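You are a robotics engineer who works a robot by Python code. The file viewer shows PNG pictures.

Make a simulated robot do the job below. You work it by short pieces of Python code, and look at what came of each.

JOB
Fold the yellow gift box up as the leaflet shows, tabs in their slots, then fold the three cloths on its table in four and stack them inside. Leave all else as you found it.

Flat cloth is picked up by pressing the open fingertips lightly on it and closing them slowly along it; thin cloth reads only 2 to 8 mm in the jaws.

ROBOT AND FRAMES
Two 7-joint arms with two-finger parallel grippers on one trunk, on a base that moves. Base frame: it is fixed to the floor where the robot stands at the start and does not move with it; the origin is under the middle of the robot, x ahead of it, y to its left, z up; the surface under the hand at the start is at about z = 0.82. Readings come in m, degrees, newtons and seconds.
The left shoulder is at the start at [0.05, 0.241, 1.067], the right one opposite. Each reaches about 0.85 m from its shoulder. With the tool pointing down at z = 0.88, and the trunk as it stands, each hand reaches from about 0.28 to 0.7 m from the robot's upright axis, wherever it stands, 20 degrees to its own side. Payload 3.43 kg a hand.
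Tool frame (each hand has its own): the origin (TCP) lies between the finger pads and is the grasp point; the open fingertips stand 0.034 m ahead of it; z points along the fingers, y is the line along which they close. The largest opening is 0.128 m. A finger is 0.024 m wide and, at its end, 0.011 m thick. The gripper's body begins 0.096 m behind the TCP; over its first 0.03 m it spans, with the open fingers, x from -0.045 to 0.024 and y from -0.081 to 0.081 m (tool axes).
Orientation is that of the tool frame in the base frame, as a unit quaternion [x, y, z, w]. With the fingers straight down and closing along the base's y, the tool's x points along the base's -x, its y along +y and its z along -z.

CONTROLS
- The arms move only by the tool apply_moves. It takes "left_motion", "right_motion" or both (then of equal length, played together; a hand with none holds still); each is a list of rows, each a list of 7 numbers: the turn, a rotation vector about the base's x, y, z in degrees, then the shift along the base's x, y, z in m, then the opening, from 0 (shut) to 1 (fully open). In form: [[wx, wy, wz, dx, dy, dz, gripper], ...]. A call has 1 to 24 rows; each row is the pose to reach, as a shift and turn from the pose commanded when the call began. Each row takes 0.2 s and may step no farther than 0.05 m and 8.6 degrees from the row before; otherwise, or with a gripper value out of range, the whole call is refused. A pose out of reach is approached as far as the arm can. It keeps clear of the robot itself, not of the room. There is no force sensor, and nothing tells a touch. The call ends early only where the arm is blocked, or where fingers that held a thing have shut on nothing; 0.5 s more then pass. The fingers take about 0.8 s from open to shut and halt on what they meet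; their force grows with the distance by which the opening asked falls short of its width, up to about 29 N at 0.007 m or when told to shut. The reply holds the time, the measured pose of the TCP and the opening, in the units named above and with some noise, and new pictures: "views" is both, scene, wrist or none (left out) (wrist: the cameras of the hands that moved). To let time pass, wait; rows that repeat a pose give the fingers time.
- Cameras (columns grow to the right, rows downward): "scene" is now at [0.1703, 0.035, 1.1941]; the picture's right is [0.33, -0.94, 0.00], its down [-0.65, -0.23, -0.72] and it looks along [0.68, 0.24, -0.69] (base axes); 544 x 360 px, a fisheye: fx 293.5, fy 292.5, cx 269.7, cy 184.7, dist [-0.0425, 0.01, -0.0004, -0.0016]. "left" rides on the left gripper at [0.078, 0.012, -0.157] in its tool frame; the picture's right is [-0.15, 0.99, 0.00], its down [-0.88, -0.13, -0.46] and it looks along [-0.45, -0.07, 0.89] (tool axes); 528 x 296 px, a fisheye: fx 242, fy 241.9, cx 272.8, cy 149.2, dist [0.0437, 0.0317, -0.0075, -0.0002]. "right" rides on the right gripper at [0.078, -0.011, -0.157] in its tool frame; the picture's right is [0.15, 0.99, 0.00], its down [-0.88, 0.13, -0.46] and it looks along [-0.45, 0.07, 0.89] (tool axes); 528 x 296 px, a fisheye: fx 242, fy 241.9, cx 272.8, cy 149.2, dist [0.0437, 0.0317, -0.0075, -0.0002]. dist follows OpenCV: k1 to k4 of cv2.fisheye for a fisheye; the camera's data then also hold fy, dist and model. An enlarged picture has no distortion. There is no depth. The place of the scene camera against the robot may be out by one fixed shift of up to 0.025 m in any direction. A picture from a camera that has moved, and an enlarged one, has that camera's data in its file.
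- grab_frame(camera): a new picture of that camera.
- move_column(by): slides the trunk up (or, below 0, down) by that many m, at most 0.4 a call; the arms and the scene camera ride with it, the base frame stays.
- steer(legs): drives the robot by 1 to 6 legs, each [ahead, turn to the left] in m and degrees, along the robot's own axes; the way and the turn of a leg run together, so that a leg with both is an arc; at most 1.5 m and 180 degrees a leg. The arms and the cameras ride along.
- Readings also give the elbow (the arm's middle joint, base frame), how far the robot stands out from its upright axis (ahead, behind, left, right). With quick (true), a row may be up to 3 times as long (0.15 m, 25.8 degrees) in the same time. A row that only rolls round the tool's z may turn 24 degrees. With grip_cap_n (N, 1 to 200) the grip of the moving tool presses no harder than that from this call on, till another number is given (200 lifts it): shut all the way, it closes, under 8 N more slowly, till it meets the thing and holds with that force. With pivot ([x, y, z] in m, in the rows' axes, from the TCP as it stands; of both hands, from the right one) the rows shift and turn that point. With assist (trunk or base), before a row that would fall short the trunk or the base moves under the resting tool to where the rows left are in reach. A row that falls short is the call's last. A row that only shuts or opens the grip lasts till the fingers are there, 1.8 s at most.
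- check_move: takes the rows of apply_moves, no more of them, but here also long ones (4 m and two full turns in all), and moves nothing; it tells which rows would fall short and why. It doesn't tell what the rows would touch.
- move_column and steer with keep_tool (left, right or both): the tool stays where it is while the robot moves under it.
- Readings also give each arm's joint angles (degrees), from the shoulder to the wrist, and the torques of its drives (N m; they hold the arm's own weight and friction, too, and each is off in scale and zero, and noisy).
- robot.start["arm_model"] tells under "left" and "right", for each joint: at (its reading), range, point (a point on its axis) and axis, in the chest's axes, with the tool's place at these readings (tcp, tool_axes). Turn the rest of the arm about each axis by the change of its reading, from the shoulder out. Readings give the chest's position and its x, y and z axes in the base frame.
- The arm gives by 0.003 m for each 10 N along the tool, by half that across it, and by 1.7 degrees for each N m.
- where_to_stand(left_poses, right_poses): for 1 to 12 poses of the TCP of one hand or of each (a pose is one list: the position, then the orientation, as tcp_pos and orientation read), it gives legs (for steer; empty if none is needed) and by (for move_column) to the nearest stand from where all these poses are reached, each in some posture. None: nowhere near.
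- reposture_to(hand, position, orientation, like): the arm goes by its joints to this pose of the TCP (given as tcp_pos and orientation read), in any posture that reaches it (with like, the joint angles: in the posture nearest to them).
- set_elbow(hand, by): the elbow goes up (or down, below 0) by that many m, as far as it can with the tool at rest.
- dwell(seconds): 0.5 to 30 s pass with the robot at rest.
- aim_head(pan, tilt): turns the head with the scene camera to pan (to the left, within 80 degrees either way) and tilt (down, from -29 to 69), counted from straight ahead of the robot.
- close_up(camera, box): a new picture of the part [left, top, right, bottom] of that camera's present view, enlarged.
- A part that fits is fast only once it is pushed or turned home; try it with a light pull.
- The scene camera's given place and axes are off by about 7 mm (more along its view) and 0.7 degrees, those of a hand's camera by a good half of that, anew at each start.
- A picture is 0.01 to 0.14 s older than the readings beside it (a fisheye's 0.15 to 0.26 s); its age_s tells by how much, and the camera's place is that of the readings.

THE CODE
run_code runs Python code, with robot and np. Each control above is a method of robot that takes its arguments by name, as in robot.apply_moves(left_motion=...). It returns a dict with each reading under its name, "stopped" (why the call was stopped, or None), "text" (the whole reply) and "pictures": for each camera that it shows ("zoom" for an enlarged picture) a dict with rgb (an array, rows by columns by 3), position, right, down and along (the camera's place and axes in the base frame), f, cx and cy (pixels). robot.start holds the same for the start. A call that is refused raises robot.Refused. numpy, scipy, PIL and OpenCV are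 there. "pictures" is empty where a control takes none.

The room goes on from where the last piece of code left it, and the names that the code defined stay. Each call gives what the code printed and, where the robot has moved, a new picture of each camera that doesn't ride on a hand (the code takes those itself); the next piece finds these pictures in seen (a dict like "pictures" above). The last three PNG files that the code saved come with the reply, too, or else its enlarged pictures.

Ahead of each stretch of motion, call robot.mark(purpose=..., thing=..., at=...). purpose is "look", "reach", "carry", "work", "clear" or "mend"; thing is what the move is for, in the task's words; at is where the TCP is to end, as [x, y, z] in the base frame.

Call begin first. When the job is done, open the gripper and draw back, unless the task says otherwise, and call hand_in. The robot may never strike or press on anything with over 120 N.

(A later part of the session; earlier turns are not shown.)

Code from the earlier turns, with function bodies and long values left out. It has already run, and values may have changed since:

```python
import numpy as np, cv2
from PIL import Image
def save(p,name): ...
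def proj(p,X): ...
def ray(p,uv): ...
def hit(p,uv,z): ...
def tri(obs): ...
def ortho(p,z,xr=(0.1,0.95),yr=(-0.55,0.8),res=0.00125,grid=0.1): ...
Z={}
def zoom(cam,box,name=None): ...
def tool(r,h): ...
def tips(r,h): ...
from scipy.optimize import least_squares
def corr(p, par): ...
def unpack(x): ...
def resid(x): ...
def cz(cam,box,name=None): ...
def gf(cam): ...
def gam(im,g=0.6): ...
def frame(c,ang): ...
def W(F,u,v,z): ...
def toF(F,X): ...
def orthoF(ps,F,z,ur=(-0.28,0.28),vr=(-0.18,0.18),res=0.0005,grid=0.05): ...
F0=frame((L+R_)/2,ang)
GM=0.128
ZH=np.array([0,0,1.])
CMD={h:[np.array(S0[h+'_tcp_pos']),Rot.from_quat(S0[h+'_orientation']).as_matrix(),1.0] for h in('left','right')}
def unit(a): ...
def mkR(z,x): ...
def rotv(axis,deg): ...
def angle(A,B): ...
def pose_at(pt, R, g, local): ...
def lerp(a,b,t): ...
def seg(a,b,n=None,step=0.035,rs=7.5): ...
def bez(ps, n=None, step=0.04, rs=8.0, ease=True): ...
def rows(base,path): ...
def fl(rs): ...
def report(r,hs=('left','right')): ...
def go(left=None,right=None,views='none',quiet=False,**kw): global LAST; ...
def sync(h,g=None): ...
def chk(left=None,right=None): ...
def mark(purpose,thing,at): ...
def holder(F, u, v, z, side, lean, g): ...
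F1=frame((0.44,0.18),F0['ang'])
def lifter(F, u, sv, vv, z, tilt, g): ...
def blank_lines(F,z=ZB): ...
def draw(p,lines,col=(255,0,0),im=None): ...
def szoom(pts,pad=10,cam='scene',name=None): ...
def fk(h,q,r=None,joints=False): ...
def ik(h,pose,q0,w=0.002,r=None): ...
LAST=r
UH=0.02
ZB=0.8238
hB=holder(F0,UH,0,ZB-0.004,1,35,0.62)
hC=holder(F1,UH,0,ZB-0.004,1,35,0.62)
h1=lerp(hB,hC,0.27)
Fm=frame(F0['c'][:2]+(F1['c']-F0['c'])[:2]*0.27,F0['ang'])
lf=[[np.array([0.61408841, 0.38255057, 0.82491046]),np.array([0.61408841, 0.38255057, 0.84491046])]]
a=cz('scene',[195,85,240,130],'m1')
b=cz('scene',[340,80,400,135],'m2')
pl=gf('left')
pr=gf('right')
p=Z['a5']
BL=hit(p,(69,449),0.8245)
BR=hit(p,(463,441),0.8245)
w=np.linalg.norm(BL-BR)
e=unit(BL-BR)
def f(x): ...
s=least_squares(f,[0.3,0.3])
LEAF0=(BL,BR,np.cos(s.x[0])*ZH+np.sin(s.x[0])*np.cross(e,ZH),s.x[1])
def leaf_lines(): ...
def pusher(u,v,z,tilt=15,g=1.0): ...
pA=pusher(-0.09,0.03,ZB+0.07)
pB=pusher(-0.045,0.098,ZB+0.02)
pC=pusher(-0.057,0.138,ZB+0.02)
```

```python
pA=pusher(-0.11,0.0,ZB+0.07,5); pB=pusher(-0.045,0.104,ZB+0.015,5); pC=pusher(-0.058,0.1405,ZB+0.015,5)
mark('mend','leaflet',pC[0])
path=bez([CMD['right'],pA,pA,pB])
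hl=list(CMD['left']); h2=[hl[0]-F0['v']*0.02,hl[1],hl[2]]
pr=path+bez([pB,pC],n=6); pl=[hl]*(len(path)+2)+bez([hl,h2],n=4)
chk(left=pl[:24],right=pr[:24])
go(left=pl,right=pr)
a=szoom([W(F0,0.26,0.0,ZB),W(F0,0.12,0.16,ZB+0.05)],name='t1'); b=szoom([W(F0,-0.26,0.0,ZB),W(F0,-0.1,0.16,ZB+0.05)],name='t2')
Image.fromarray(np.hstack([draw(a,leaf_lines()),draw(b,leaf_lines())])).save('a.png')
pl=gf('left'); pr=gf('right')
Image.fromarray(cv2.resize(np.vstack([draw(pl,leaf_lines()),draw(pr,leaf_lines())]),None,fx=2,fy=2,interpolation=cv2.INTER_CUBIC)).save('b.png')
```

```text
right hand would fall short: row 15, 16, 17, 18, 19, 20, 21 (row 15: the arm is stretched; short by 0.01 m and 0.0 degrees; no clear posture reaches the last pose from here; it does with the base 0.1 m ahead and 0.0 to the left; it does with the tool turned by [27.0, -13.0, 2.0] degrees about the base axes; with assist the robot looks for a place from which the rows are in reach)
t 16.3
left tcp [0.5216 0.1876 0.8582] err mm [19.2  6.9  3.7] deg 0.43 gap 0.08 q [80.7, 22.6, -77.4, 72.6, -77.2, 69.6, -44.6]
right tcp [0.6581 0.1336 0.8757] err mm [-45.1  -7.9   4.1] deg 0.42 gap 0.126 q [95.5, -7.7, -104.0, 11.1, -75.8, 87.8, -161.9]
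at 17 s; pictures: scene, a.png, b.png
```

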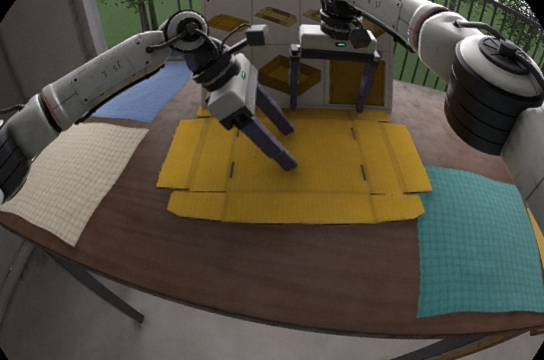

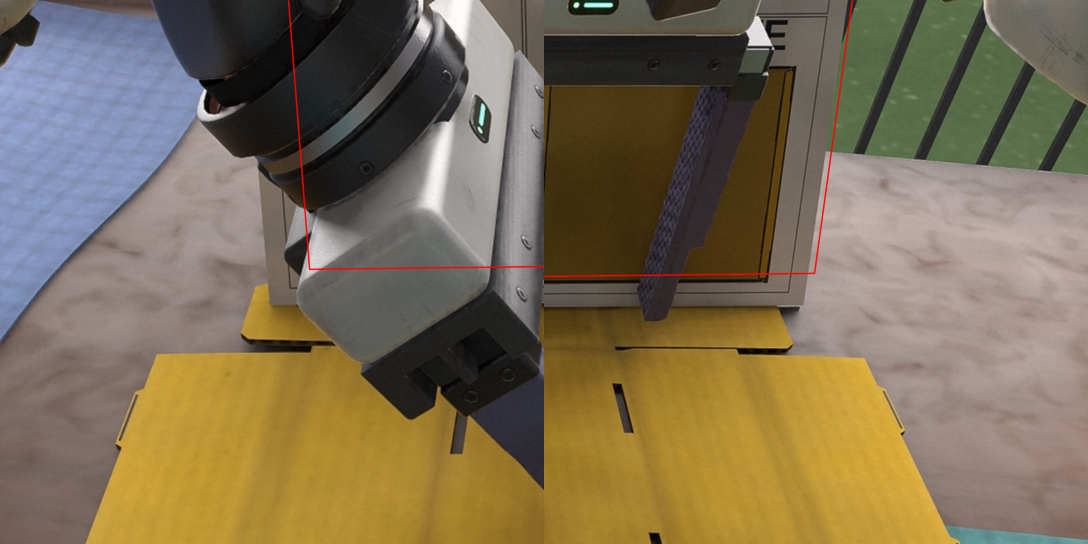

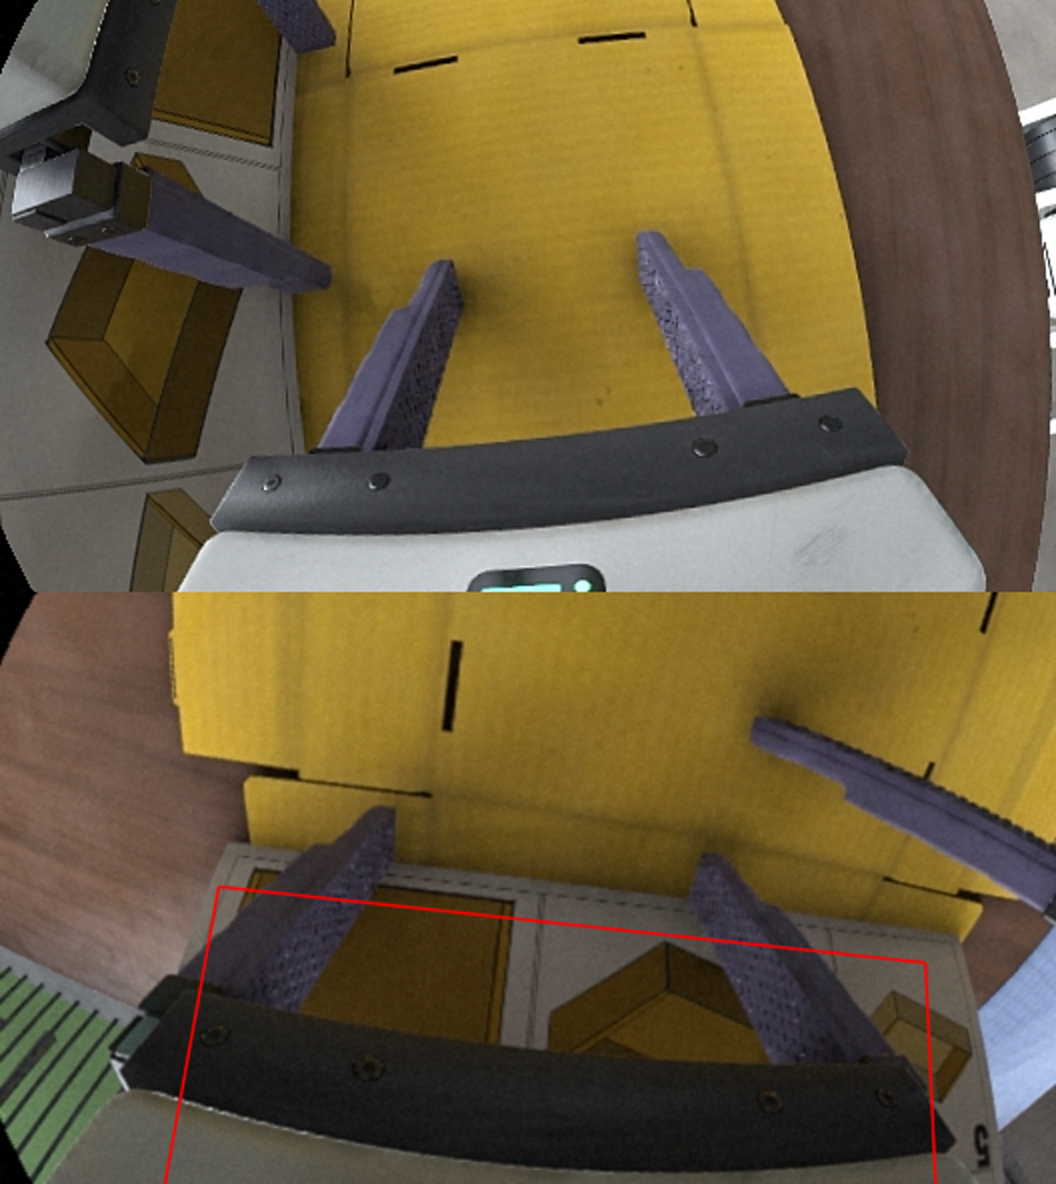

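```python
print(LAST['text'])
CMD['left']=hl; sync('right',1.0)
_go=go
def go(left=None,right=None,force=False,**kw):
    P={h:list(p) for h,p in(('left',left),('right',right)) if p}
    n=max(len(p) for p in P.values())
    for p in P.values(): p+=[p[-1]]*(n-len(p))
    idx=np.unique(np.linspace(0,n-1,min(n,24)).round().astype(int))
    t=robot.check_move(**{h+'_motion':fl(rows(CMD[h],[p[i] for i in idx])) for h,p in P.items()})['text']
    if 'every row is in reach' not in t and not force: raise RuntimeError('not moved: '+t)
    r=_go(**P,**kw)
    if 'short' in r['text']: print(r['text'])
    return r
pB=pusher(-0.045,0.106,ZB+0.015,17); pC=pusher(-0.058,0.1405,ZB+0.015,20)
r=chk(right=[pB,pC]); print(r.keys())
```

```text
t: 16.3
left_tcp_pos: [0.5216, 0.1876, 0.8582]
left_orientation: [0.782, -0.545, 0.25, 0.17]
left_finger_gap: 0.08
left_joint angles: [80.7, 22.6, -77.4, 72.6, -77.2, 69.6, -44.6]
left_joint torques: [12.56, -0.77, 3.69, 0.69, -0.16, 0.22, -0.06]
left_elbow: [0.201, 0.439, 1.024]
right_tcp_pos: [0.6581, 0.1336, 0.8757]
right_orientation: [-0.179, 0.983, 0.01, 0.043]
right_finger_gap: 0.126
right_joint angles: [95.5, -7.7, -104.0, 11.1, -75.8, 87.8, -161.9]
right_joint torques: [17.52, 0.94, 1.05, -1.58, -0.06, -0.12, 0.07]
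right_elbow: [0.394, -0.047, 1.092]
right hand out of reach, approached as far as the arm can: row 15 (row 15: the arm is stretched; short by 0.01 m and 0.0 degrees)
left joints allow a turn about the tool's z of: [120.0, -220.0]
right joints allow a turn about the tool's z of: [330.0, -10.0]
trunk travel left (down, up): [-0.239, 0.162]
robot x, y, heading: [-0.0001, -0.0048, 20.1]
stands out: [0.7, 0.28, 0.41, 0.3]
chest position: [-0.0004, -0.0001, 1.0673]
chest axes: [[0.9383, 0.3458, 0.0006], [-0.3458, 0.9383, -0.0001], [-0.0006, -0.0001, 1.0]]
head pan, tilt: [0.0, 50.1]
every row is in reach
dict_keys(['stopped', 'text', 'every row is in reach', 'pictures'])
at 17 s; pictures: scene
```

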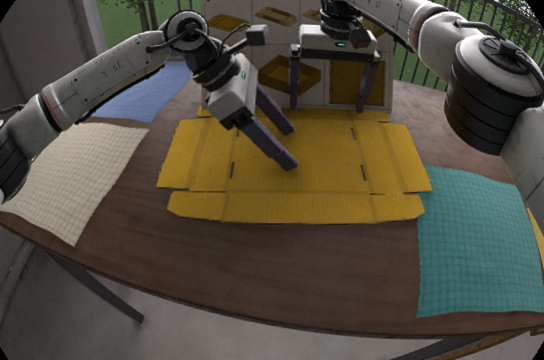

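```python
pB=pusher(-0.045,0.098,ZB+0.015,18); pC=pusher(-0.058,0.1405,ZB+0.015,20)
mark('mend','leaflet',pC[0])
go(right=seg(CMD['right'],pB,3))
d=np.array(LAST['right_tcp_pos'])-CMD['right'][0]
if np.linalg.norm(d)>0.0015: sync('right')
go(left=[hl,hl]+bez([hl,h2],n=4),right=bez([CMD['right'],pC],n=6))
a=szoom([W(F0,0.26,0.0,ZB),W(F0,0.12,0.16,ZB+0.05)],name='t1'); b=szoom([W(F0,-0.26,0.0,ZB),W(F0,-0.1,0.16,ZB+0.05)],name='t2')
Image.fromarray(np.hstack([draw(a,leaf_lines()),draw(b,leaf_lines())])).save('a.png')
pl=gf('left'); pr=gf('right')
Image.fromarray(cv2.resize(np.vstack([draw(pl,leaf_lines()),draw(pr,leaf_lines())]),None,fx=2,fy=2,interpolation=cv2.INTER_CUBIC)).save('b.png')
```

```text
t 17.8
right tcp [0.6525 0.137  0.8674] err mm [ 0.2  0.5 -0. ] deg 0.6 gap 0.126 q [101.3, 11.1, -108.4, 56.4, -85.0, 70.2, -134.2]
t 19.4
left tcp [0.5037 0.1812 0.858 ] err mm [1.3 0.5 3.5] deg 0.43 gap 0.0798 q [80.2, 25.2, -77.8, 78.8, -78.2, 68.2, -40.9]
right tcp [0.6927 0.1404 0.8671] err mm [-3.   1.7  0.5] deg 0.69 gap 0.126 q [97.9, 6.2, -106.6, 40.9, -83.8, 69.4, -145.4]
at 19 s; pictures: scene, a.png, b.png
```

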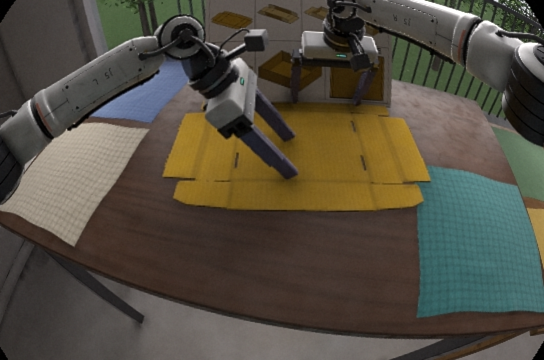

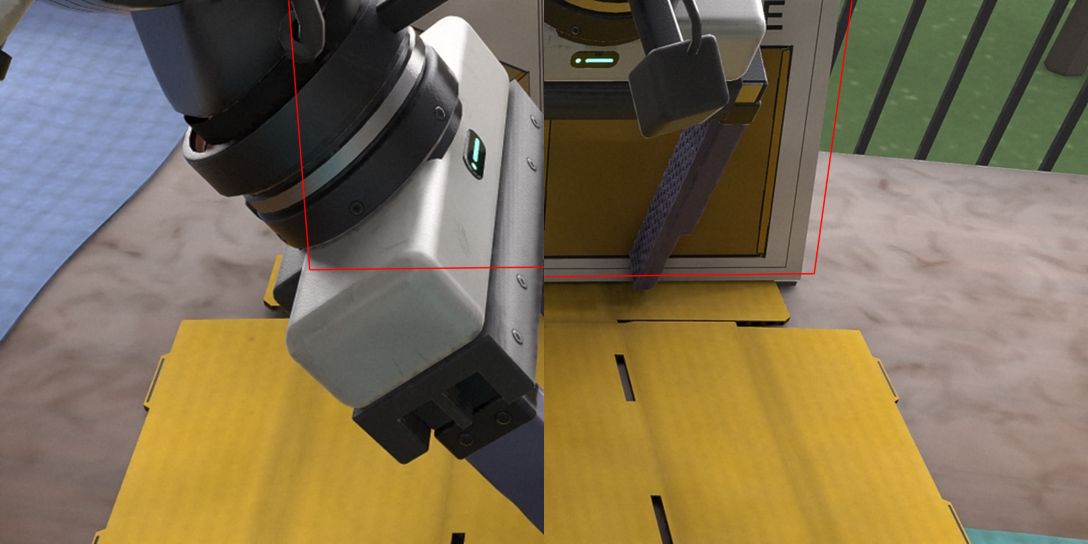

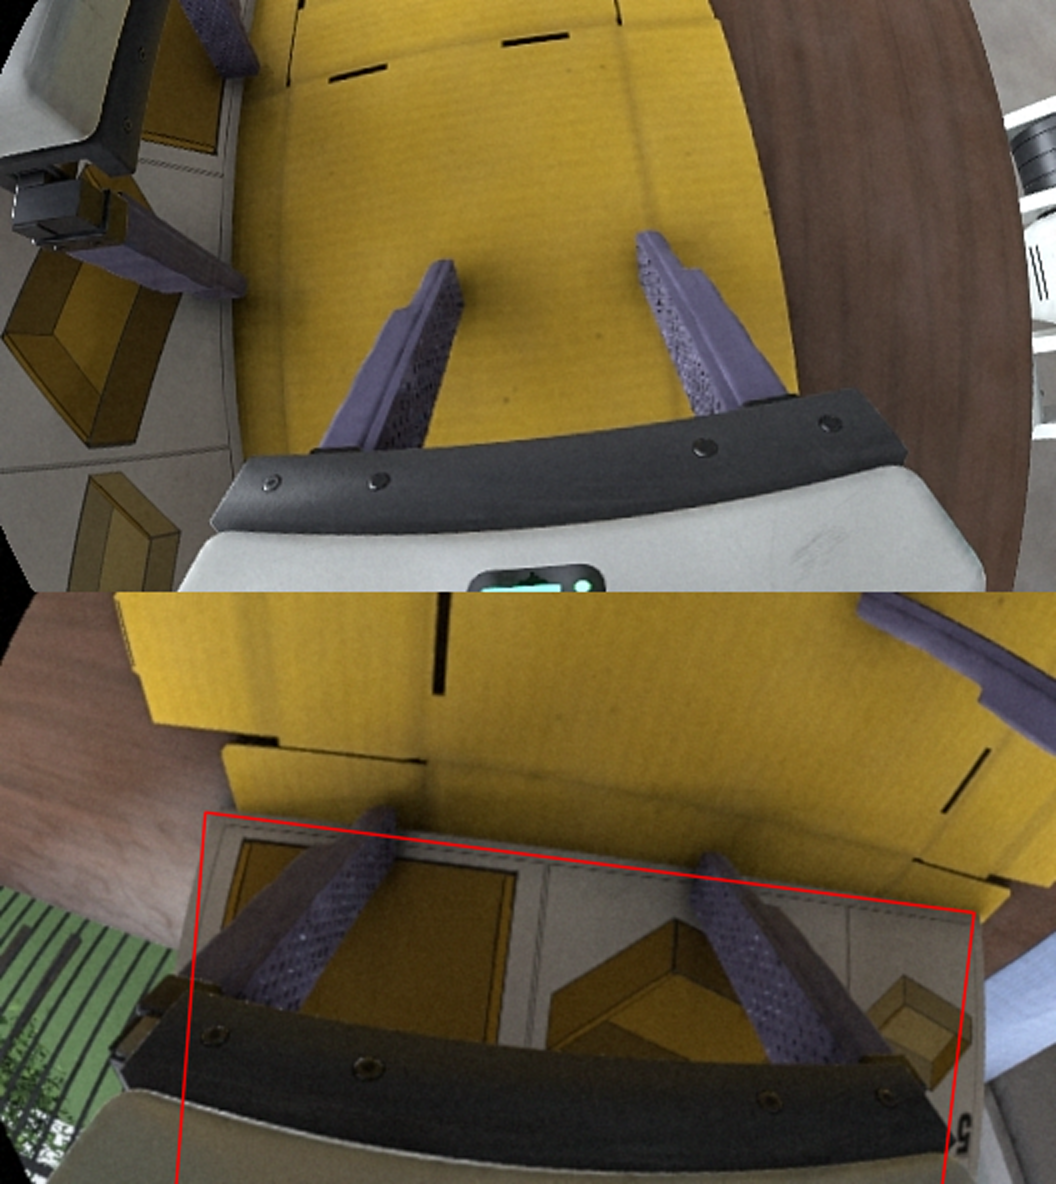

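```python
a=cz('right',[85,90,135,140],'n1'); b=cz('right',[465,135,515,185],'n2')
Image.fromarray(gam(np.hstack([a['rgb'],b['rgb']]))).save('a.png')
a=cz('scene',[365,85,410,130],'n3'); b=cz('right',[240,110,290,160],'n4')
Image.fromarray(gam(np.hstack([a['rgb'][:528],b['rgb']]))).save('b.png')
a=cz('left',[95,50,145,100],'n5'); b=cz('left',[95,170,145,220],'n6')
Image.fromarray(gam(np.hstack([a['rgb'],b['rgb']]))).save('c.png')
print(LAST['right_joint torques'],LAST['left_joint torques'])
```

```text
[16.41, 2.21, 3.03, -3.06, -1.01, -1.17, 0.34] [12.26, -1.45, 3.88, 1.69, 0.48, 0.56, -0.07]
at 19 s; pictures: a.png, b.png, c.png
```

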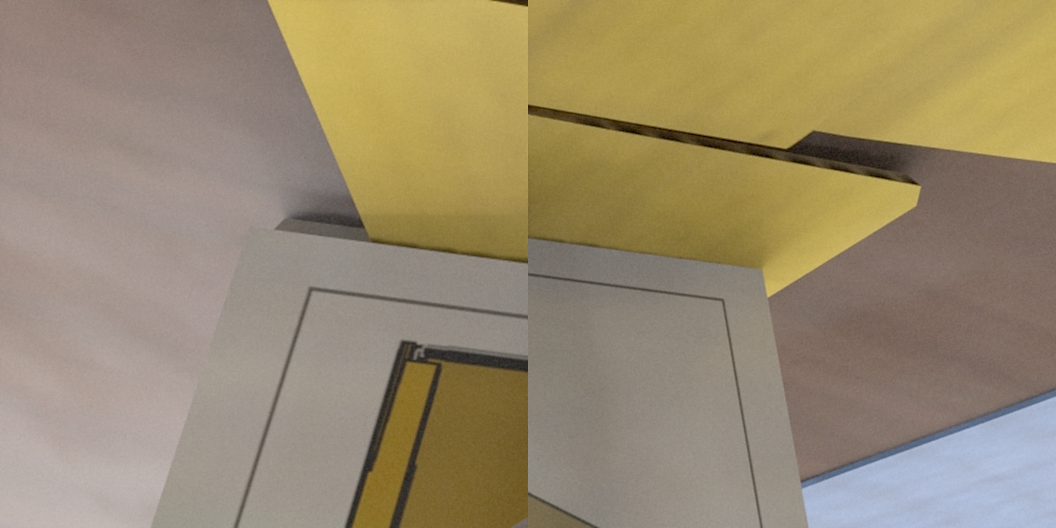

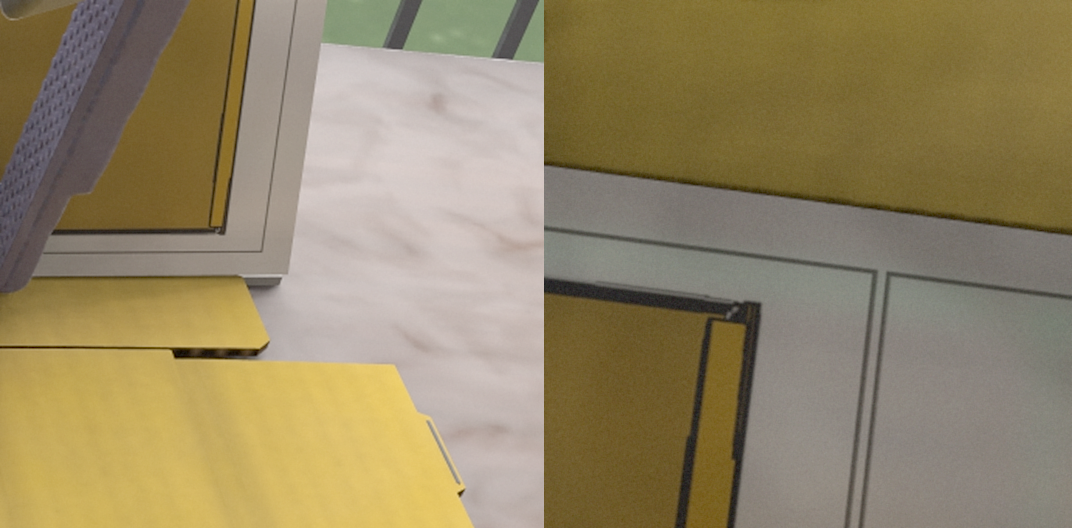

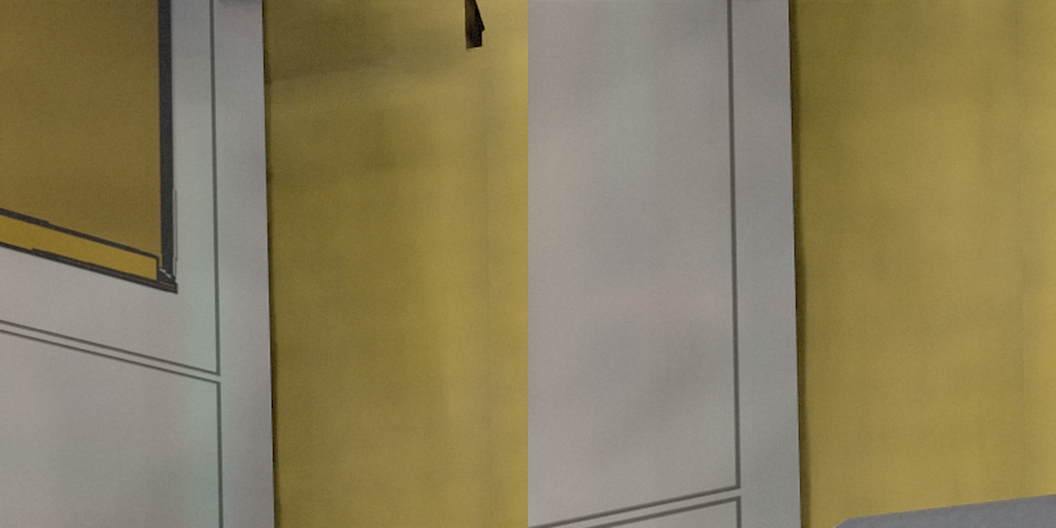

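```python
def slots(p,F,z=None,show=False):
    # centres of the dark slots, in base xy
    z=ZB if z is None else z
    res=0.00025; out={}
    for su in(1,-1):
        for sv in(1,-1):
            ur=(su*0.1118-0.02,su*0.1118+0.02); vr=(sv*0.051-0.04,sv*0.051+0.04)
            im=orthoF(p,F,z,ur,vr,res,0).astype(float); g=im[...,0]
            if (im.sum(-1)==0).mean()>0.3: continue
            m=((g<0.62*np.percentile(g,70))&(im.sum(-1)>0)).astype(np.uint8)
            n,lab,st,ce=cv2.connectedComponentsWithStats(m)
            for i in range(1,n):
                if 0.033<st[i,3]*res<0.040 and 0.003<st[i,2]*res<0.009:
                    out[(su,sv)]=W(F,ur[1]-ce[i,0]*res,vr[1]-ce[i,1]*res,0)[:2]
    return out
def fitF(S):
    A=np.array([[su*0.1118,sv*0.0511] for su,sv in S]); B=np.array(list(S.values()))
    def f(x):
        F=frame(x[:2],x[2]); return (np.array([W(F,a,b,0)[:2] for a,b in A])-B).ravel()
    s=least_squares(f,np.r_[B.mean(0),20]); return frame(s.x[:2],s.x[2]),np.abs(s.fun).max()
Fg=frame(W(F0,0.008,-0.002,0),F0['ang'])
a=szoom([W(Fg,0.13,-0.09,ZB),W(Fg,0.09,0.09,ZB)]); b=szoom([W(Fg,-0.13,-0.09,ZB),W(Fg,-0.09,0.09,ZB)])
S={**slots(a,Fg),**slots(b,Fg)}; print(S.keys()); F2,e=fitF(S); print(toF(F0,F2['c']),F2['ang'],e)
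BRn=hit(Z['n3'],(288,274),0.8245); print('BR rel now',toF(F2,BRn),'rel F0',toF(F0,BRn))
print('BR rel start',toF(F0,hit(Z['a2'],(836-544,277),0.8245)))
X,res=tri([(Z['n3'],(288,274)),(Z['n1'],(249,228))]); print('BR tri',toF(F2,X),res)
print('BL now',toF(F2,hit(Z['n2'],(763-528,267),0.8255)), 'start',toF(F0,hit(Z['a3'],(205,190),0.8255)))
# heights of the far right ear and of the foot
print('ear at board',toF(F2,tri([(Z['n3'],(241,276)),(Z['n1'],(371,241))])[0]))
print('foot bottom',toF(F2,tri([(Z['n3'],(281,285)),(Z['n1'],(289,217))])[0]))
print('foot top',toF(F2,tri([(Z['n3'],(282,277)),(Z['n1'],(275,230))])[0]))
```

```text
dict_keys([(1, -1), (-1, 1), (-1, -1)])
[ 0.01049254 -0.00374279  0.        ] 19.57181857748876 0.00052507074781738
BR rel now [-0.22135094  0.13636418  0.8245    ] rel F0 [-0.21260935  0.12973745  0.8245    ]
BR rel start [-0.22147154  0.136599    0.8245    ]
BR tri [-0.22490688  0.14199152  0.82201864] [np.float64(0.0014188539439090042), np.float64(0.0014188539439089797)]
BL now [0.1971256  0.12794076 0.8255    ] start [0.19766338 0.12358073 0.8255    ]
ear at board [-0.21104817  0.14205239  0.82103265]
foot bottom [-0.22559968  0.14546589  0.81539066]
foot top [-0.22454804  0.14440727  0.81916742]
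at 19 s; pictures: 114_zoom.png, 116_zoom.png
```

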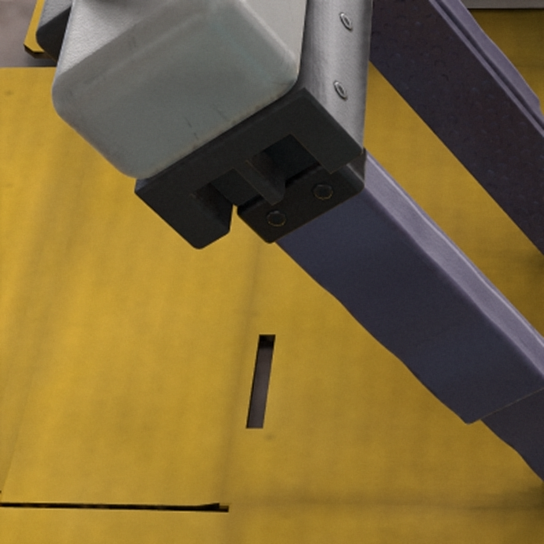

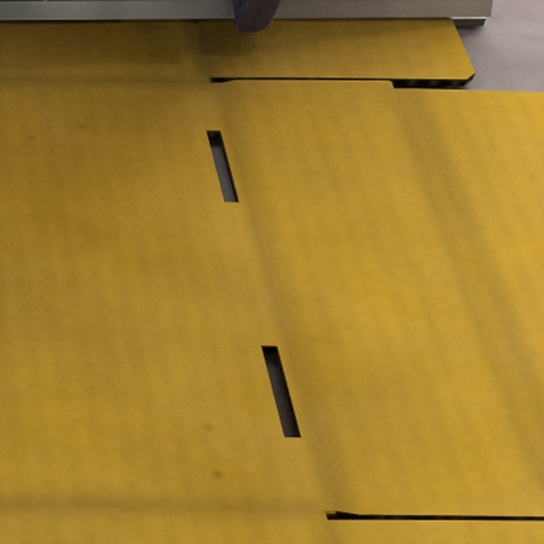

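```python
def wrench(h,r,tau0):
    q=np.array(r[h+'_joint angles']); p,R=fk(h,q,r); J=np.zeros((3,7)); pt=p+R@np.array([0,0,0.034])
    for i in range(7):
        q2=q.copy(); q2[i]+=0.1; p2,R2=fk(h,q2,r); J[:,i]=(p2+R2@np.array([0,0,0.034])-pt)/np.radians(0.1)
    w=1/np.array([0.6,0.6,0.3,0.3,0.08,0.08,0.08])
    return np.linalg.lstsq(J.T*w[:,None],-(np.array(r[h+'_joint torques'])-tau0)*w,rcond=None)[0]
tl0=np.array(LAST['left_joint torques']); tr0=np.array(LAST['right_joint torques'])
hl=list(CMD['left']); hp=[hl[0]-ZH*0.008,hl[1],hl[2]]
mark('mend','leaflet',CMD['right'][0]+F0['v']*0.012)
go(left=seg(hl,hp,3)); print('dF left',wrench('left',LAST,tl0).round(1))
pD=pusher(-0.058,0.1525,ZB+0.014,23)
go(right=seg(CMD['right'],pD,5)); report(LAST,['left'])
print('dF left',wrench('left',LAST,tl0).round(1),'dF right',wrench('right',LAST,tr0).round(1),LAST['right_joint torques'])
def blankpose(Fg):
    a=szoom([W(Fg,0.13,-0.09,ZB),W(Fg,0.09,0.09,ZB)]); b=szoom([W(Fg,-0.13,-0.09,ZB),W(Fg,-0.09,0.09,ZB)])
    S={**slots(a,Fg),**slots(b,Fg)}; F,e=fitF(S); print(list(S.keys()),F['c'].round(4),toF(F0,F['c']).round(4),round(F['ang'],2),round(e,4)); return F
F3=blankpose(F2)
a=cz('scene',[365,85,410,130],'n3b'); Image.fromarray(gam(np.hstack([Z['n3']['rgb'],a['rgb']]))).save('a.png')
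```

```text
t 20.2
left tcp [0.5034 0.1813 0.8576] err mm [ 1.   0.6 11.1] deg 0.72 gap 0.0798 q [79.9, 25.3, -77.7, 78.8, -78.2, 68.0, -41.2]
dF left [-3.5  1.6 10.3]
t 21.6
right tcp [0.6974 0.1439 0.8669] err mm [-8.2  1.5  2.5] deg 1.93 gap 0.126 q [97.8, 6.8, -107.0, 42.2, -85.1, 66.9, -145.0]
left tcp [0.5059 0.1818 0.8577] err mm [ 3.5  1.1 11.2] deg 1.25 gap 0.0789 q [79.8, 25.2, -77.6, 78.3, -78.1, 67.6, -41.4]
dF left [ 4.2 -0.   9.1] dF right [-9.2 -2.1  2. ] [16.96, 4.35, 2.37, -6.3, -2.33, -2.7, 0.71]
[(1, -1), (-1, 1), (-1, -1)] [0.5648 0.1633 0.    ] [0.0104 0.0034 0.    ] 20.29 0.0004
at 22 s; pictures: scene, a.png
```

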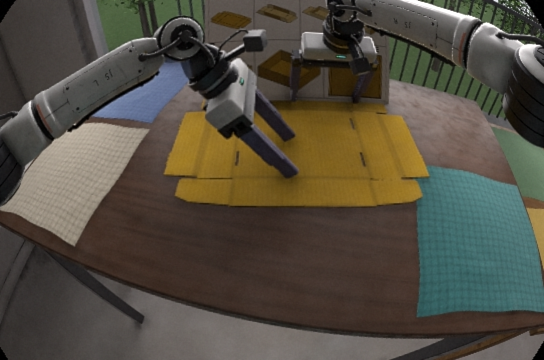

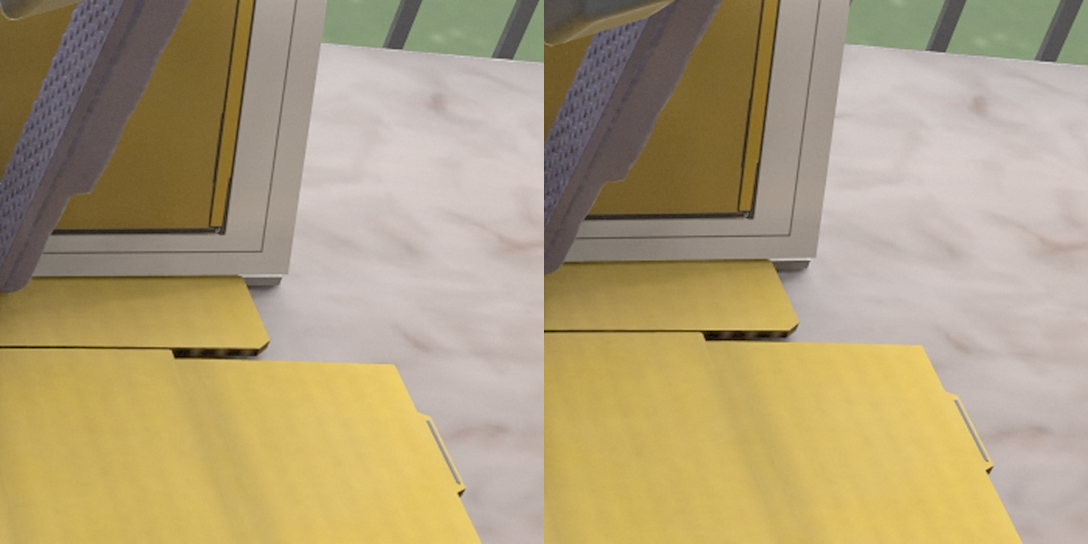

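```python
a0=cz('right',[85,85,135,135],'c0'); b0=cz('right',[465,135,515,185],'d0')
r=robot.dwell(seconds=10); LAST=r; report(r)
a1=cz('right',[85,85,135,135],'c1'); b1=cz('right',[465,135,515,185],'d1')
print('dF right',wrench('right',LAST,tr0).round(1),LAST['right_joint torques'])
Image.fromarray(gam(np.vstack([np.hstack([a0['rgb'],b0['rgb']]),np.hstack([a1['rgb'],b1['rgb']])]))).save('a.png')
```

```text
left tcp [0.5055 0.1819 0.8576] err mm [ 3.1  1.2 11.1] deg 1.3 gap 0.0791 q [79.8, 25.3, -77.6, 78.6, -78.2, 67.5, -41.2]
right tcp [0.698  0.1442 0.8669] err mm [-7.6  1.8  2.5] deg 1.86 gap 0.126 q [97.8, 6.7, -107.0, 42.1, -85.1, 66.8, -145.0]
dF right [-8.2 -1.7  2.3] [16.63, 4.03, 2.2, -5.89, -2.18, -2.45, 0.7]
at 32 s; pictures: scene, a.png
```

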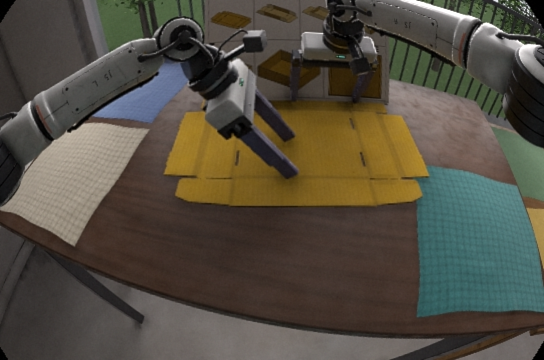

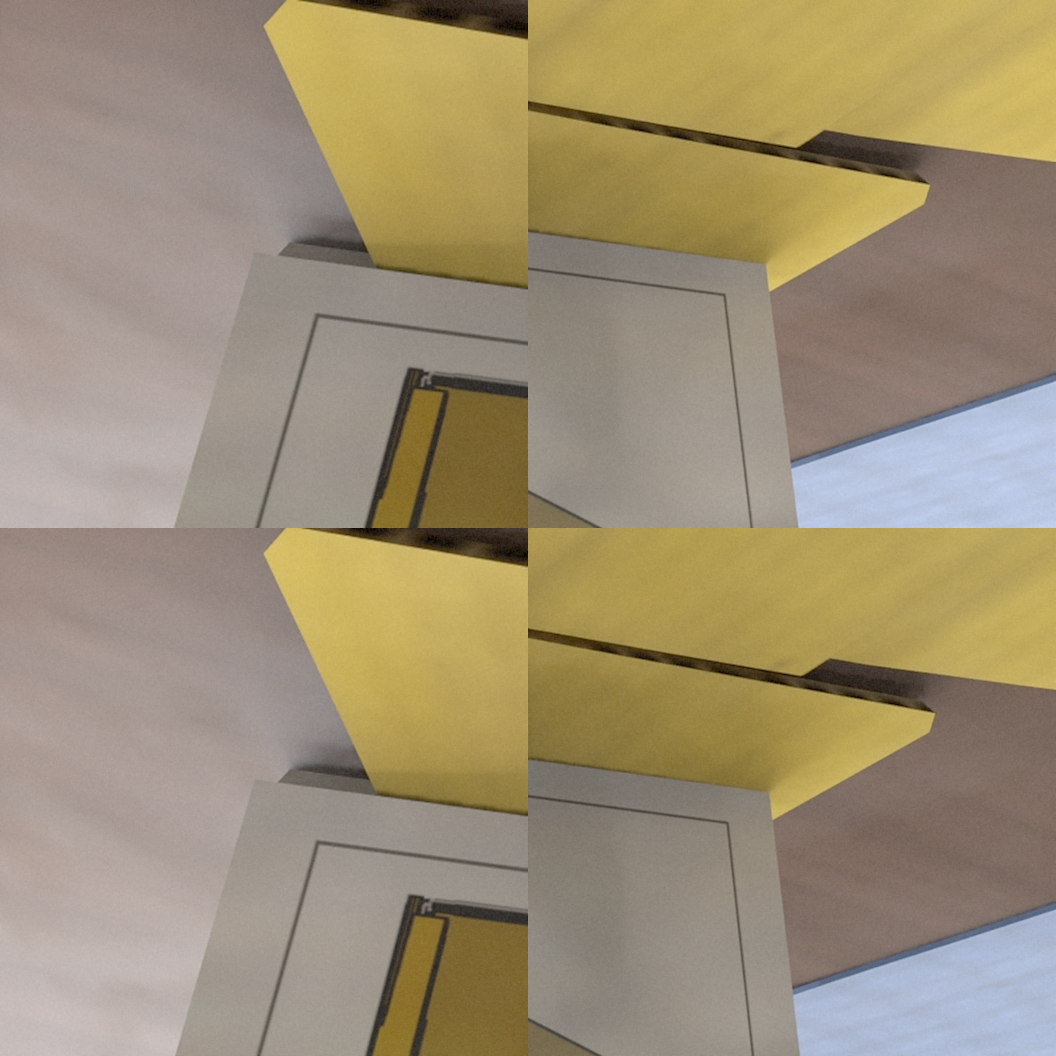

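```python
a=cz('right',[65,50,145,130],'e1'); b=cz('scene',[368,88,410,130],'e2')
Image.fromarray(cv2.resize(gam(a['rgb']),None,fx=2,fy=2,interpolation=cv2.INTER_CUBIC)).save('a.png')
Image.fromarray(cv2.resize(gam(b['rgb']),None,fx=2,fy=2,interpolation=cv2.INTER_CUBIC)).save('b.png')
c=cz('left',[95,0,175,80],'e3'); Image.fromarray(cv2.resize(gam(c['rgb']),None,fx=2,fy=2,interpolation=cv2.INTER_CUBIC)).save('c.png')
```

```text
at 32 s; pictures: a.png, b.png, c.png
```

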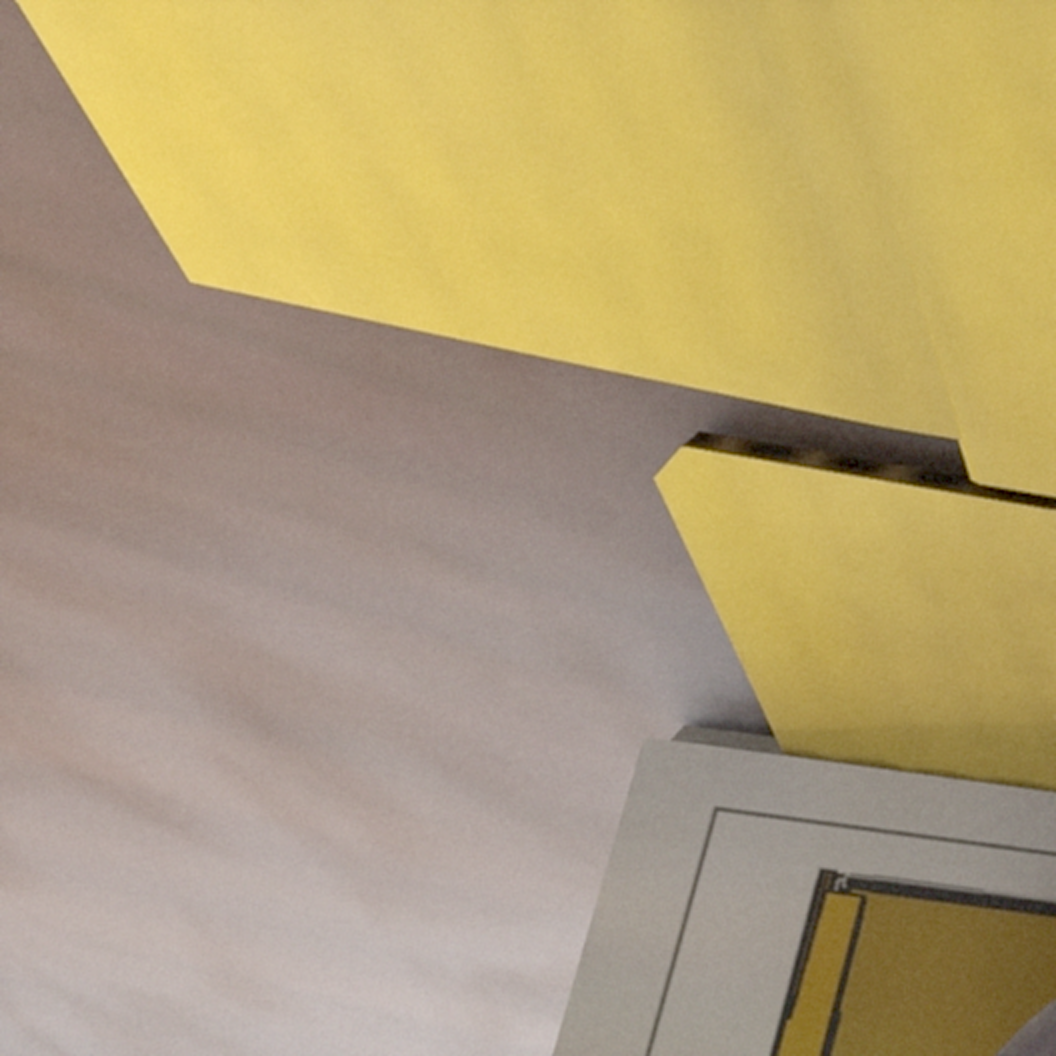

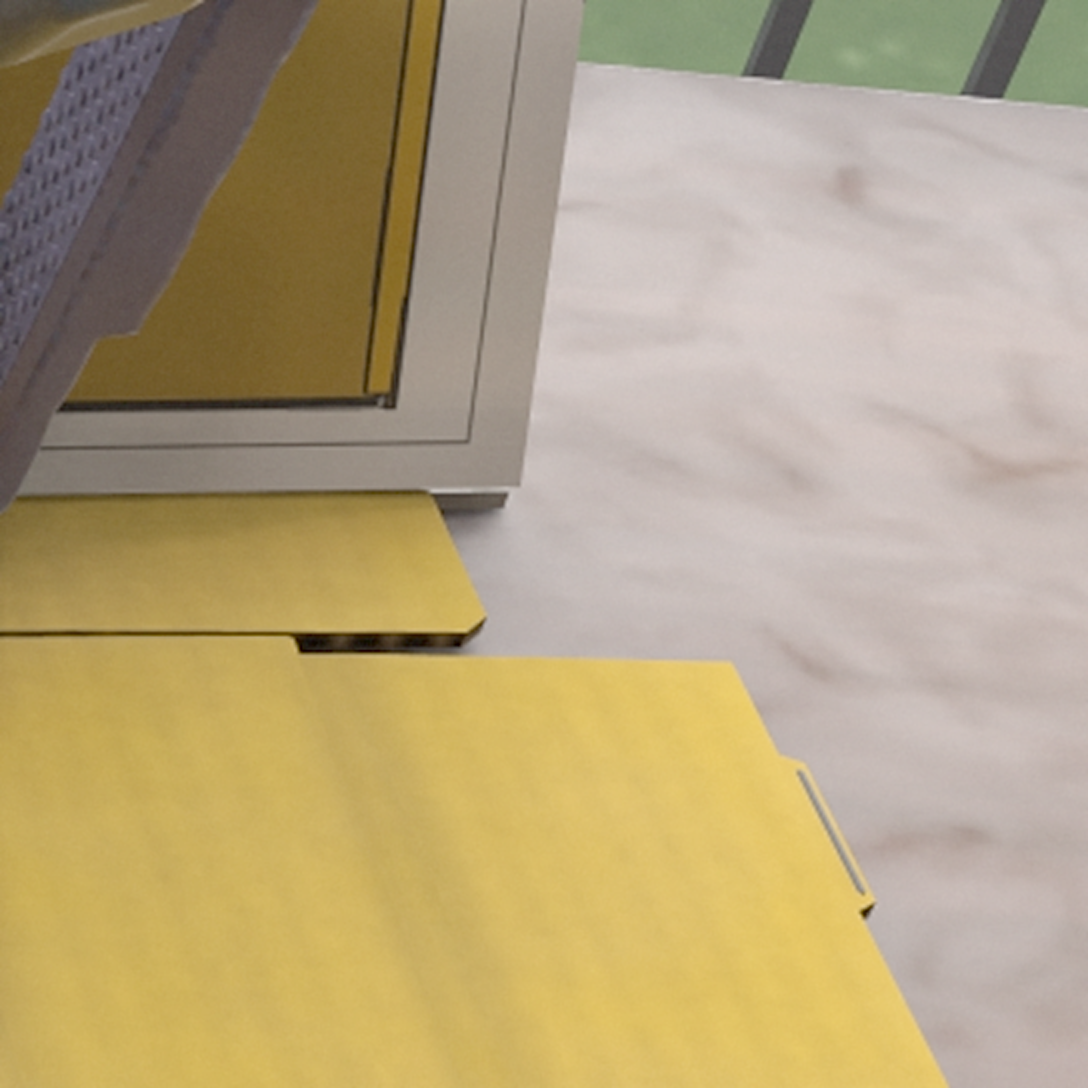

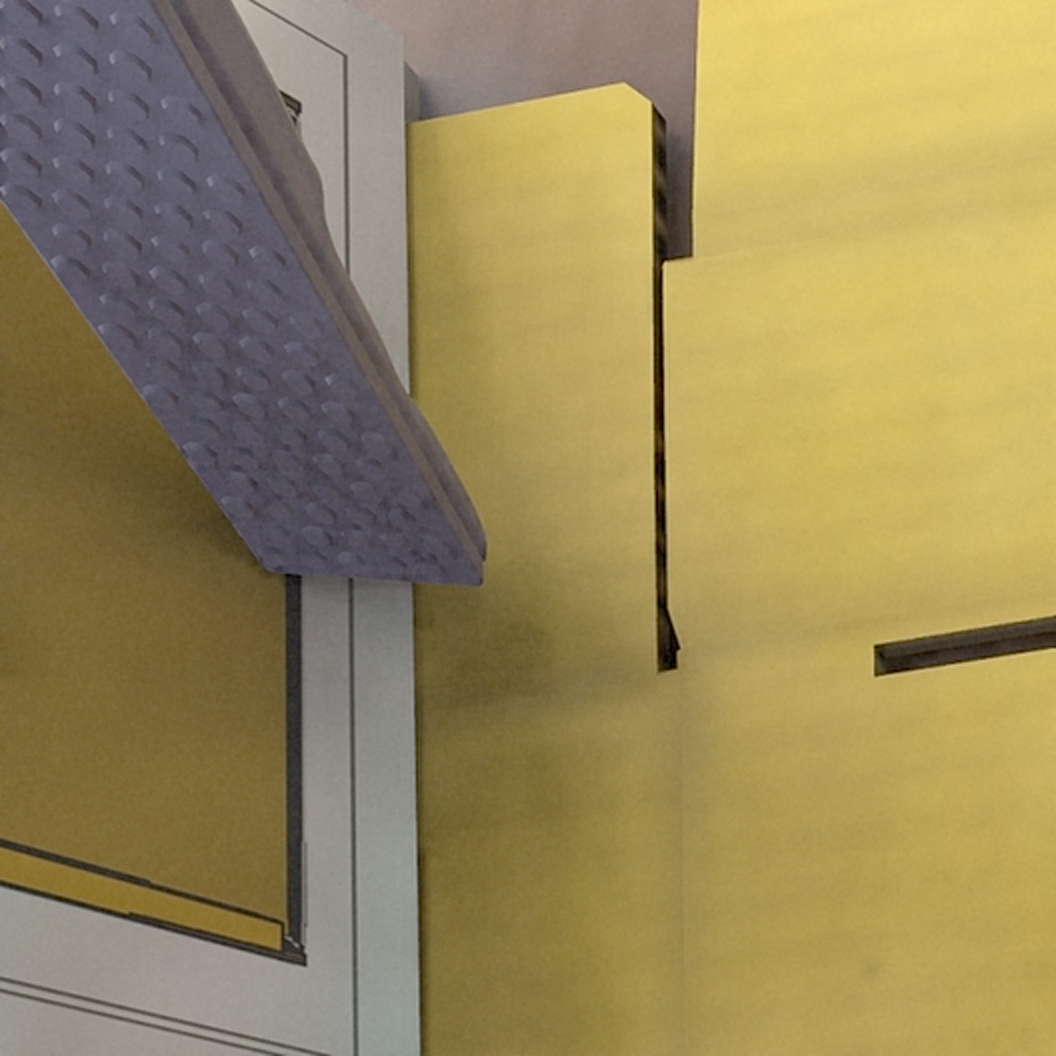

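```python
pp={'endflap corner':[(190,282),(731,662),None],'step in':[(957,439),(300,653),(691,257)],'step out':[(970,481),(293,637),(663,262)],
'ear c1':[(682,447),(466,634),(652,103)],'ear c1 bottom':[(702,431),(463,646),(665,120)],'ear c2':[(654,479),(486,616),(623,83)],'ear at board':[(781,751),(429,491),(409,123)],
'board corner':[(643,740),(520,486),(403,37)],'foot bottom':[(687,726),(503,507),(419,77)],'foot top':[(673,741),(507,493),(405,62)],'print corner':[(715,808),(469,440),(346,55)]}
for k,v in pp.items():
    o=[(Z[n],(np.array(uv)-0.5)/2) for n,uv in zip(('e1','e2','e3'),v) if uv]
    print(k.ljust(15),'rs',toF(F3,tri(o[:2])[0]).round(4),end=' ')
    if len(o)>2: print('rl',toF(F3,tri([o[0],o[2]])[0]).round(4),'sl',toF(F3,tri(o[1:])[0]).round(4),end='')
    print()
```

```text
endflap corner  rs [-0.2401  0.0922  0.8253] 
step in         rs [-0.1789  0.0965  0.8232] rl [-0.1854  0.1032  0.8145] sl [-0.1797  0.0998  0.8201]
step out        rs [-0.1791  0.101   0.8229] rl [-0.1855  0.1076  0.8145] sl [-0.1797  0.1039  0.8201]
ear c1          rs [-0.2052  0.1025  0.8227] rl [-0.2148  0.1107  0.8125] sl [-0.2061  0.1056  0.8197]
ear c1 bottom   rs [-0.205   0.1023  0.8204] rl [-0.2133  0.1097  0.811 ] sl [-0.2064  0.1059  0.8172]
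ear c2          rs [-0.2089  0.1062  0.8233] rl [-0.2195  0.1154  0.8123] sl [-0.2102  0.1099  0.8199]
ear at board    rs [-0.2084  0.1377  0.8241] rl [-0.2186  0.1487  0.8133] sl [-0.21    0.1423  0.8202]
board corner    rs [-0.2225  0.1387  0.8245] rl [-0.2345  0.1505  0.8129] sl [-0.2241  0.1431  0.8207]
foot bottom     rs [-0.2223  0.1413  0.8188] rl [-0.2327  0.1518  0.8083] sl [-0.224   0.1456  0.8152]
foot top        rs [-0.222   0.141   0.8216] rl [-0.2335  0.1526  0.8102] sl [-0.2237  0.1455  0.8178]
print corner    rs [-0.2131  0.1411  0.8307] rl [-0.2236  0.1524  0.8202] sl [-0.215   0.146   0.8268]
at 32 s; pictures: none, as the robot has not moved
```

```python
ZT=0.8200
F4=frame(W(F3,0.03,-0.105,0),F3['ang'])
def spreader(F,u,v,z,g,tilt=0):
    a=np.radians(tilt); R=mkR(-np.cos(a)*ZH+np.sin(a)*F['v'],F['u'])
    return pose_at(W(F,u,v,z),R,g,[0,0,0.034])
sH=spreader(F4,-0.223,0.105,ZT+0.035,0.0)
r0=list(CMD['right']); r1=[r0[0]-F0['v']*0.13+ZH*0.05,r0[1],0.8]; r2=spreader(F4,-0.20,0.06,ZT+0.08,0.2)
pr=bez([r0,r1,r1,r2,sH],n=17)
l0_=list(CMD['left']); l1=[l0_[0]+ZH*0.006,l0_[1],l0_[2]]; l2=[l1[0]+(F4['c']-F3['c']),l1[1],l1[2]]
pl=[l0_,l0_,lerp(l0_,l1,0.5),l1]+bez([l1,l2],n=11)
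mark('mend','yellow gift box',l2[0])
# gap between the right fingertips and the leaflet's face along the way
for i,p in enumerate(pr):
    sh=pl[min(i,len(pl)-1)][0]-l0_[0]; sh[2]=0
    tp=[toF(F3,p[0]+p[1]@np.array([sx*0.012,sy*(p[2]*0.064+0.011),0.034])-sh) for sx in(-1,1) for sy in(-1,1)]+[toF(F3,p[0]+p[1]@np.array([sx,sy*0.081,-0.096])-sh) for sx in(-0.045,0.024) for sy in(-1,1)]
    print(i,round(min(0.135+0.59*(t[2]-0.825)-t[1] for t in tp),3),end='; ')
go(left=pl,right=pr)
F5=blankpose(F4)
pr_=gf('right'); Image.fromarray(cv2.resize(draw(pr_,blank_lines(F5)),None,fx=2,fy=2,interpolation=cv2.INTER_CUBIC)).save('a.png')
a=szoom([W(F5,-0.25,0.07,ZB),W(F5,-0.18,0.15,ZB+0.04)]); Image.fromarray(draw(a,blank_lines(F5))).save('b.png')
```

```text
0 0.015; 1 0.053; 2 0.09; 3 0.115; 4 0.121; 5 0.116; 6 0.11; 7 0.103; 8 0.095; 9 0.088; 10 0.081; 11 0.073; 12 0.065; 13 0.057; 14 0.052; 15 0.047; 16 0.037; t 35.4
left tcp [0.3961 0.1728 0.8578] err mm [2.6 0.4 5.3] deg 0.75 gap 0.0798 q [77.8, 40.7, -78.3, 108.8, -83.3, 63.6, -25.7]
right tcp [ 0.632  -0.0171  0.8883] err mm [ 0.2  0.7 -0.7] deg 0.52 gap 0.0 q [107.7, 27.9, -113.4, 62.5, -68.9, 84.9, -59.5]
[(-1, 1), (-1, -1)] [0.4577 0.1541 0.    ] [ 0.039  -0.1003  0.    ] 19.41 0.0002
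at 36 s; pictures: scene, a.png, b.png
```

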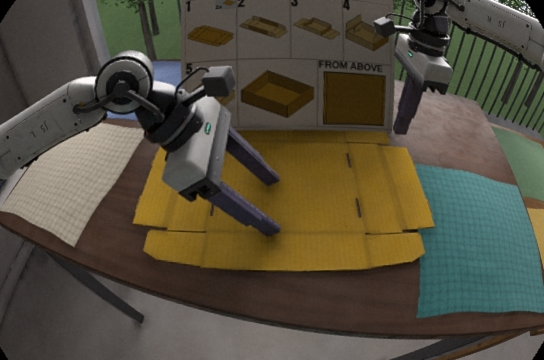

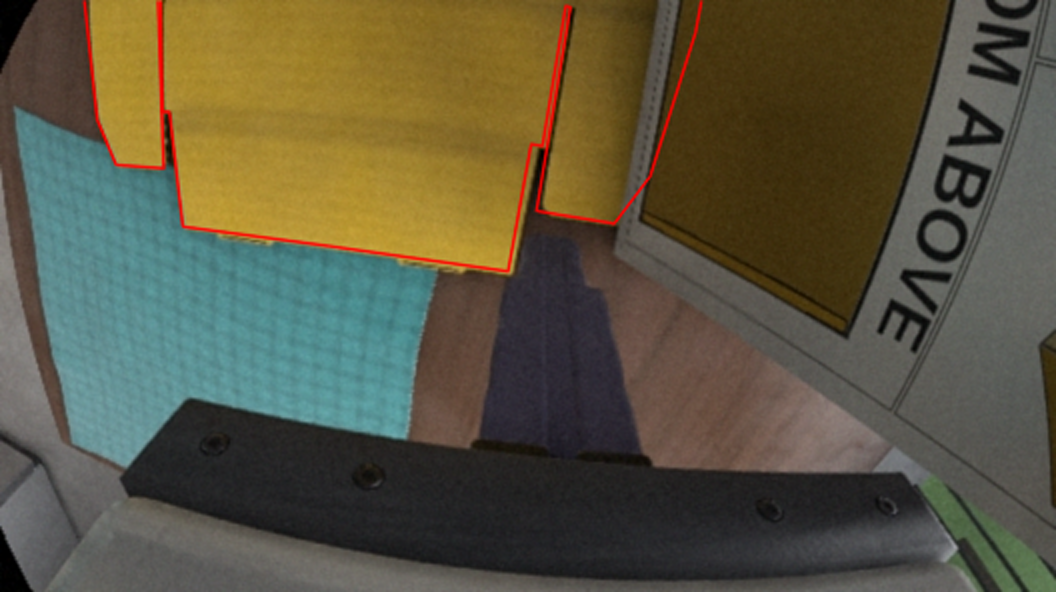

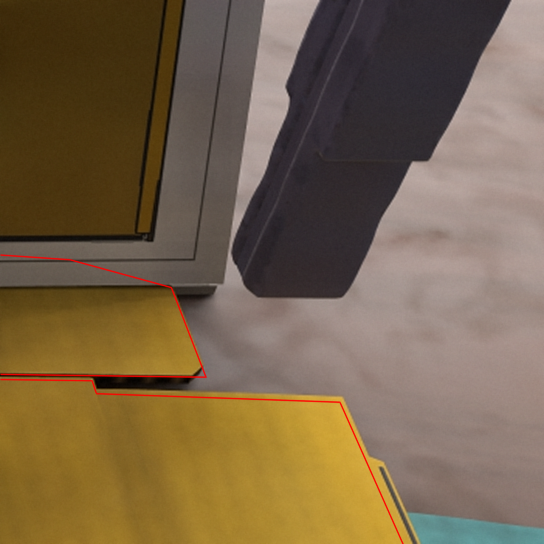

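```python
s1=spreader(F5,-0.2225,0.115,ZT+0.0003,0.0)
mark('mend','leaflet',s1[0])
go(right=bez([CMD['right'],spreader(F5,-0.2225,0.115,ZT+0.02,0.0),s1],n=4))
a=cz('right',[230,80,340,170],'q0')
s2=spreader(F5,-0.2225,0.115,ZT+0.0003,0.022/GM); s3=spreader(F5,-0.2225,0.122,ZT+0.0003,0.040/GM)
go(right=seg(s1,s2,2)+seg(s2,s3,4)+[s3]*2); report(LAST,['left'])
b=cz('right',[230,80,340,170],'q1')
Image.fromarray(gam(np.hstack([a['rgb'],b['rgb']]))).save('a.png')
a=szoom([W(F5,-0.25,0.07,ZB),W(F5,-0.18,0.15,ZB+0.04)]); Image.fromarray(gam(a['rgb'])).save('b.png')
```

```text
t 36.6
right tcp [ 0.64   -0.0169  0.8548] err mm [-0.1  0.7  0.5] deg 0.5 gap 0.0 q [103.9, 27.2, -113.8, 60.5, -70.3, 81.8, -59.6]
t 39.1
right tcp [ 0.6423 -0.0149  0.8551] err mm [-4.4  0.4  0.8] deg 0.99 gap 0.0267 q [103.3, 25.9, -113.6, 57.9, -69.8, 82.8, -61.1]
left tcp [0.3955 0.173  0.8578] err mm [2.  0.6 5.3] deg 0.81 gap 0.0798 q [77.8, 40.7, -78.4, 108.8, -83.4, 63.6, -25.5]
at 41 s; pictures: scene, a.png, b.png
```

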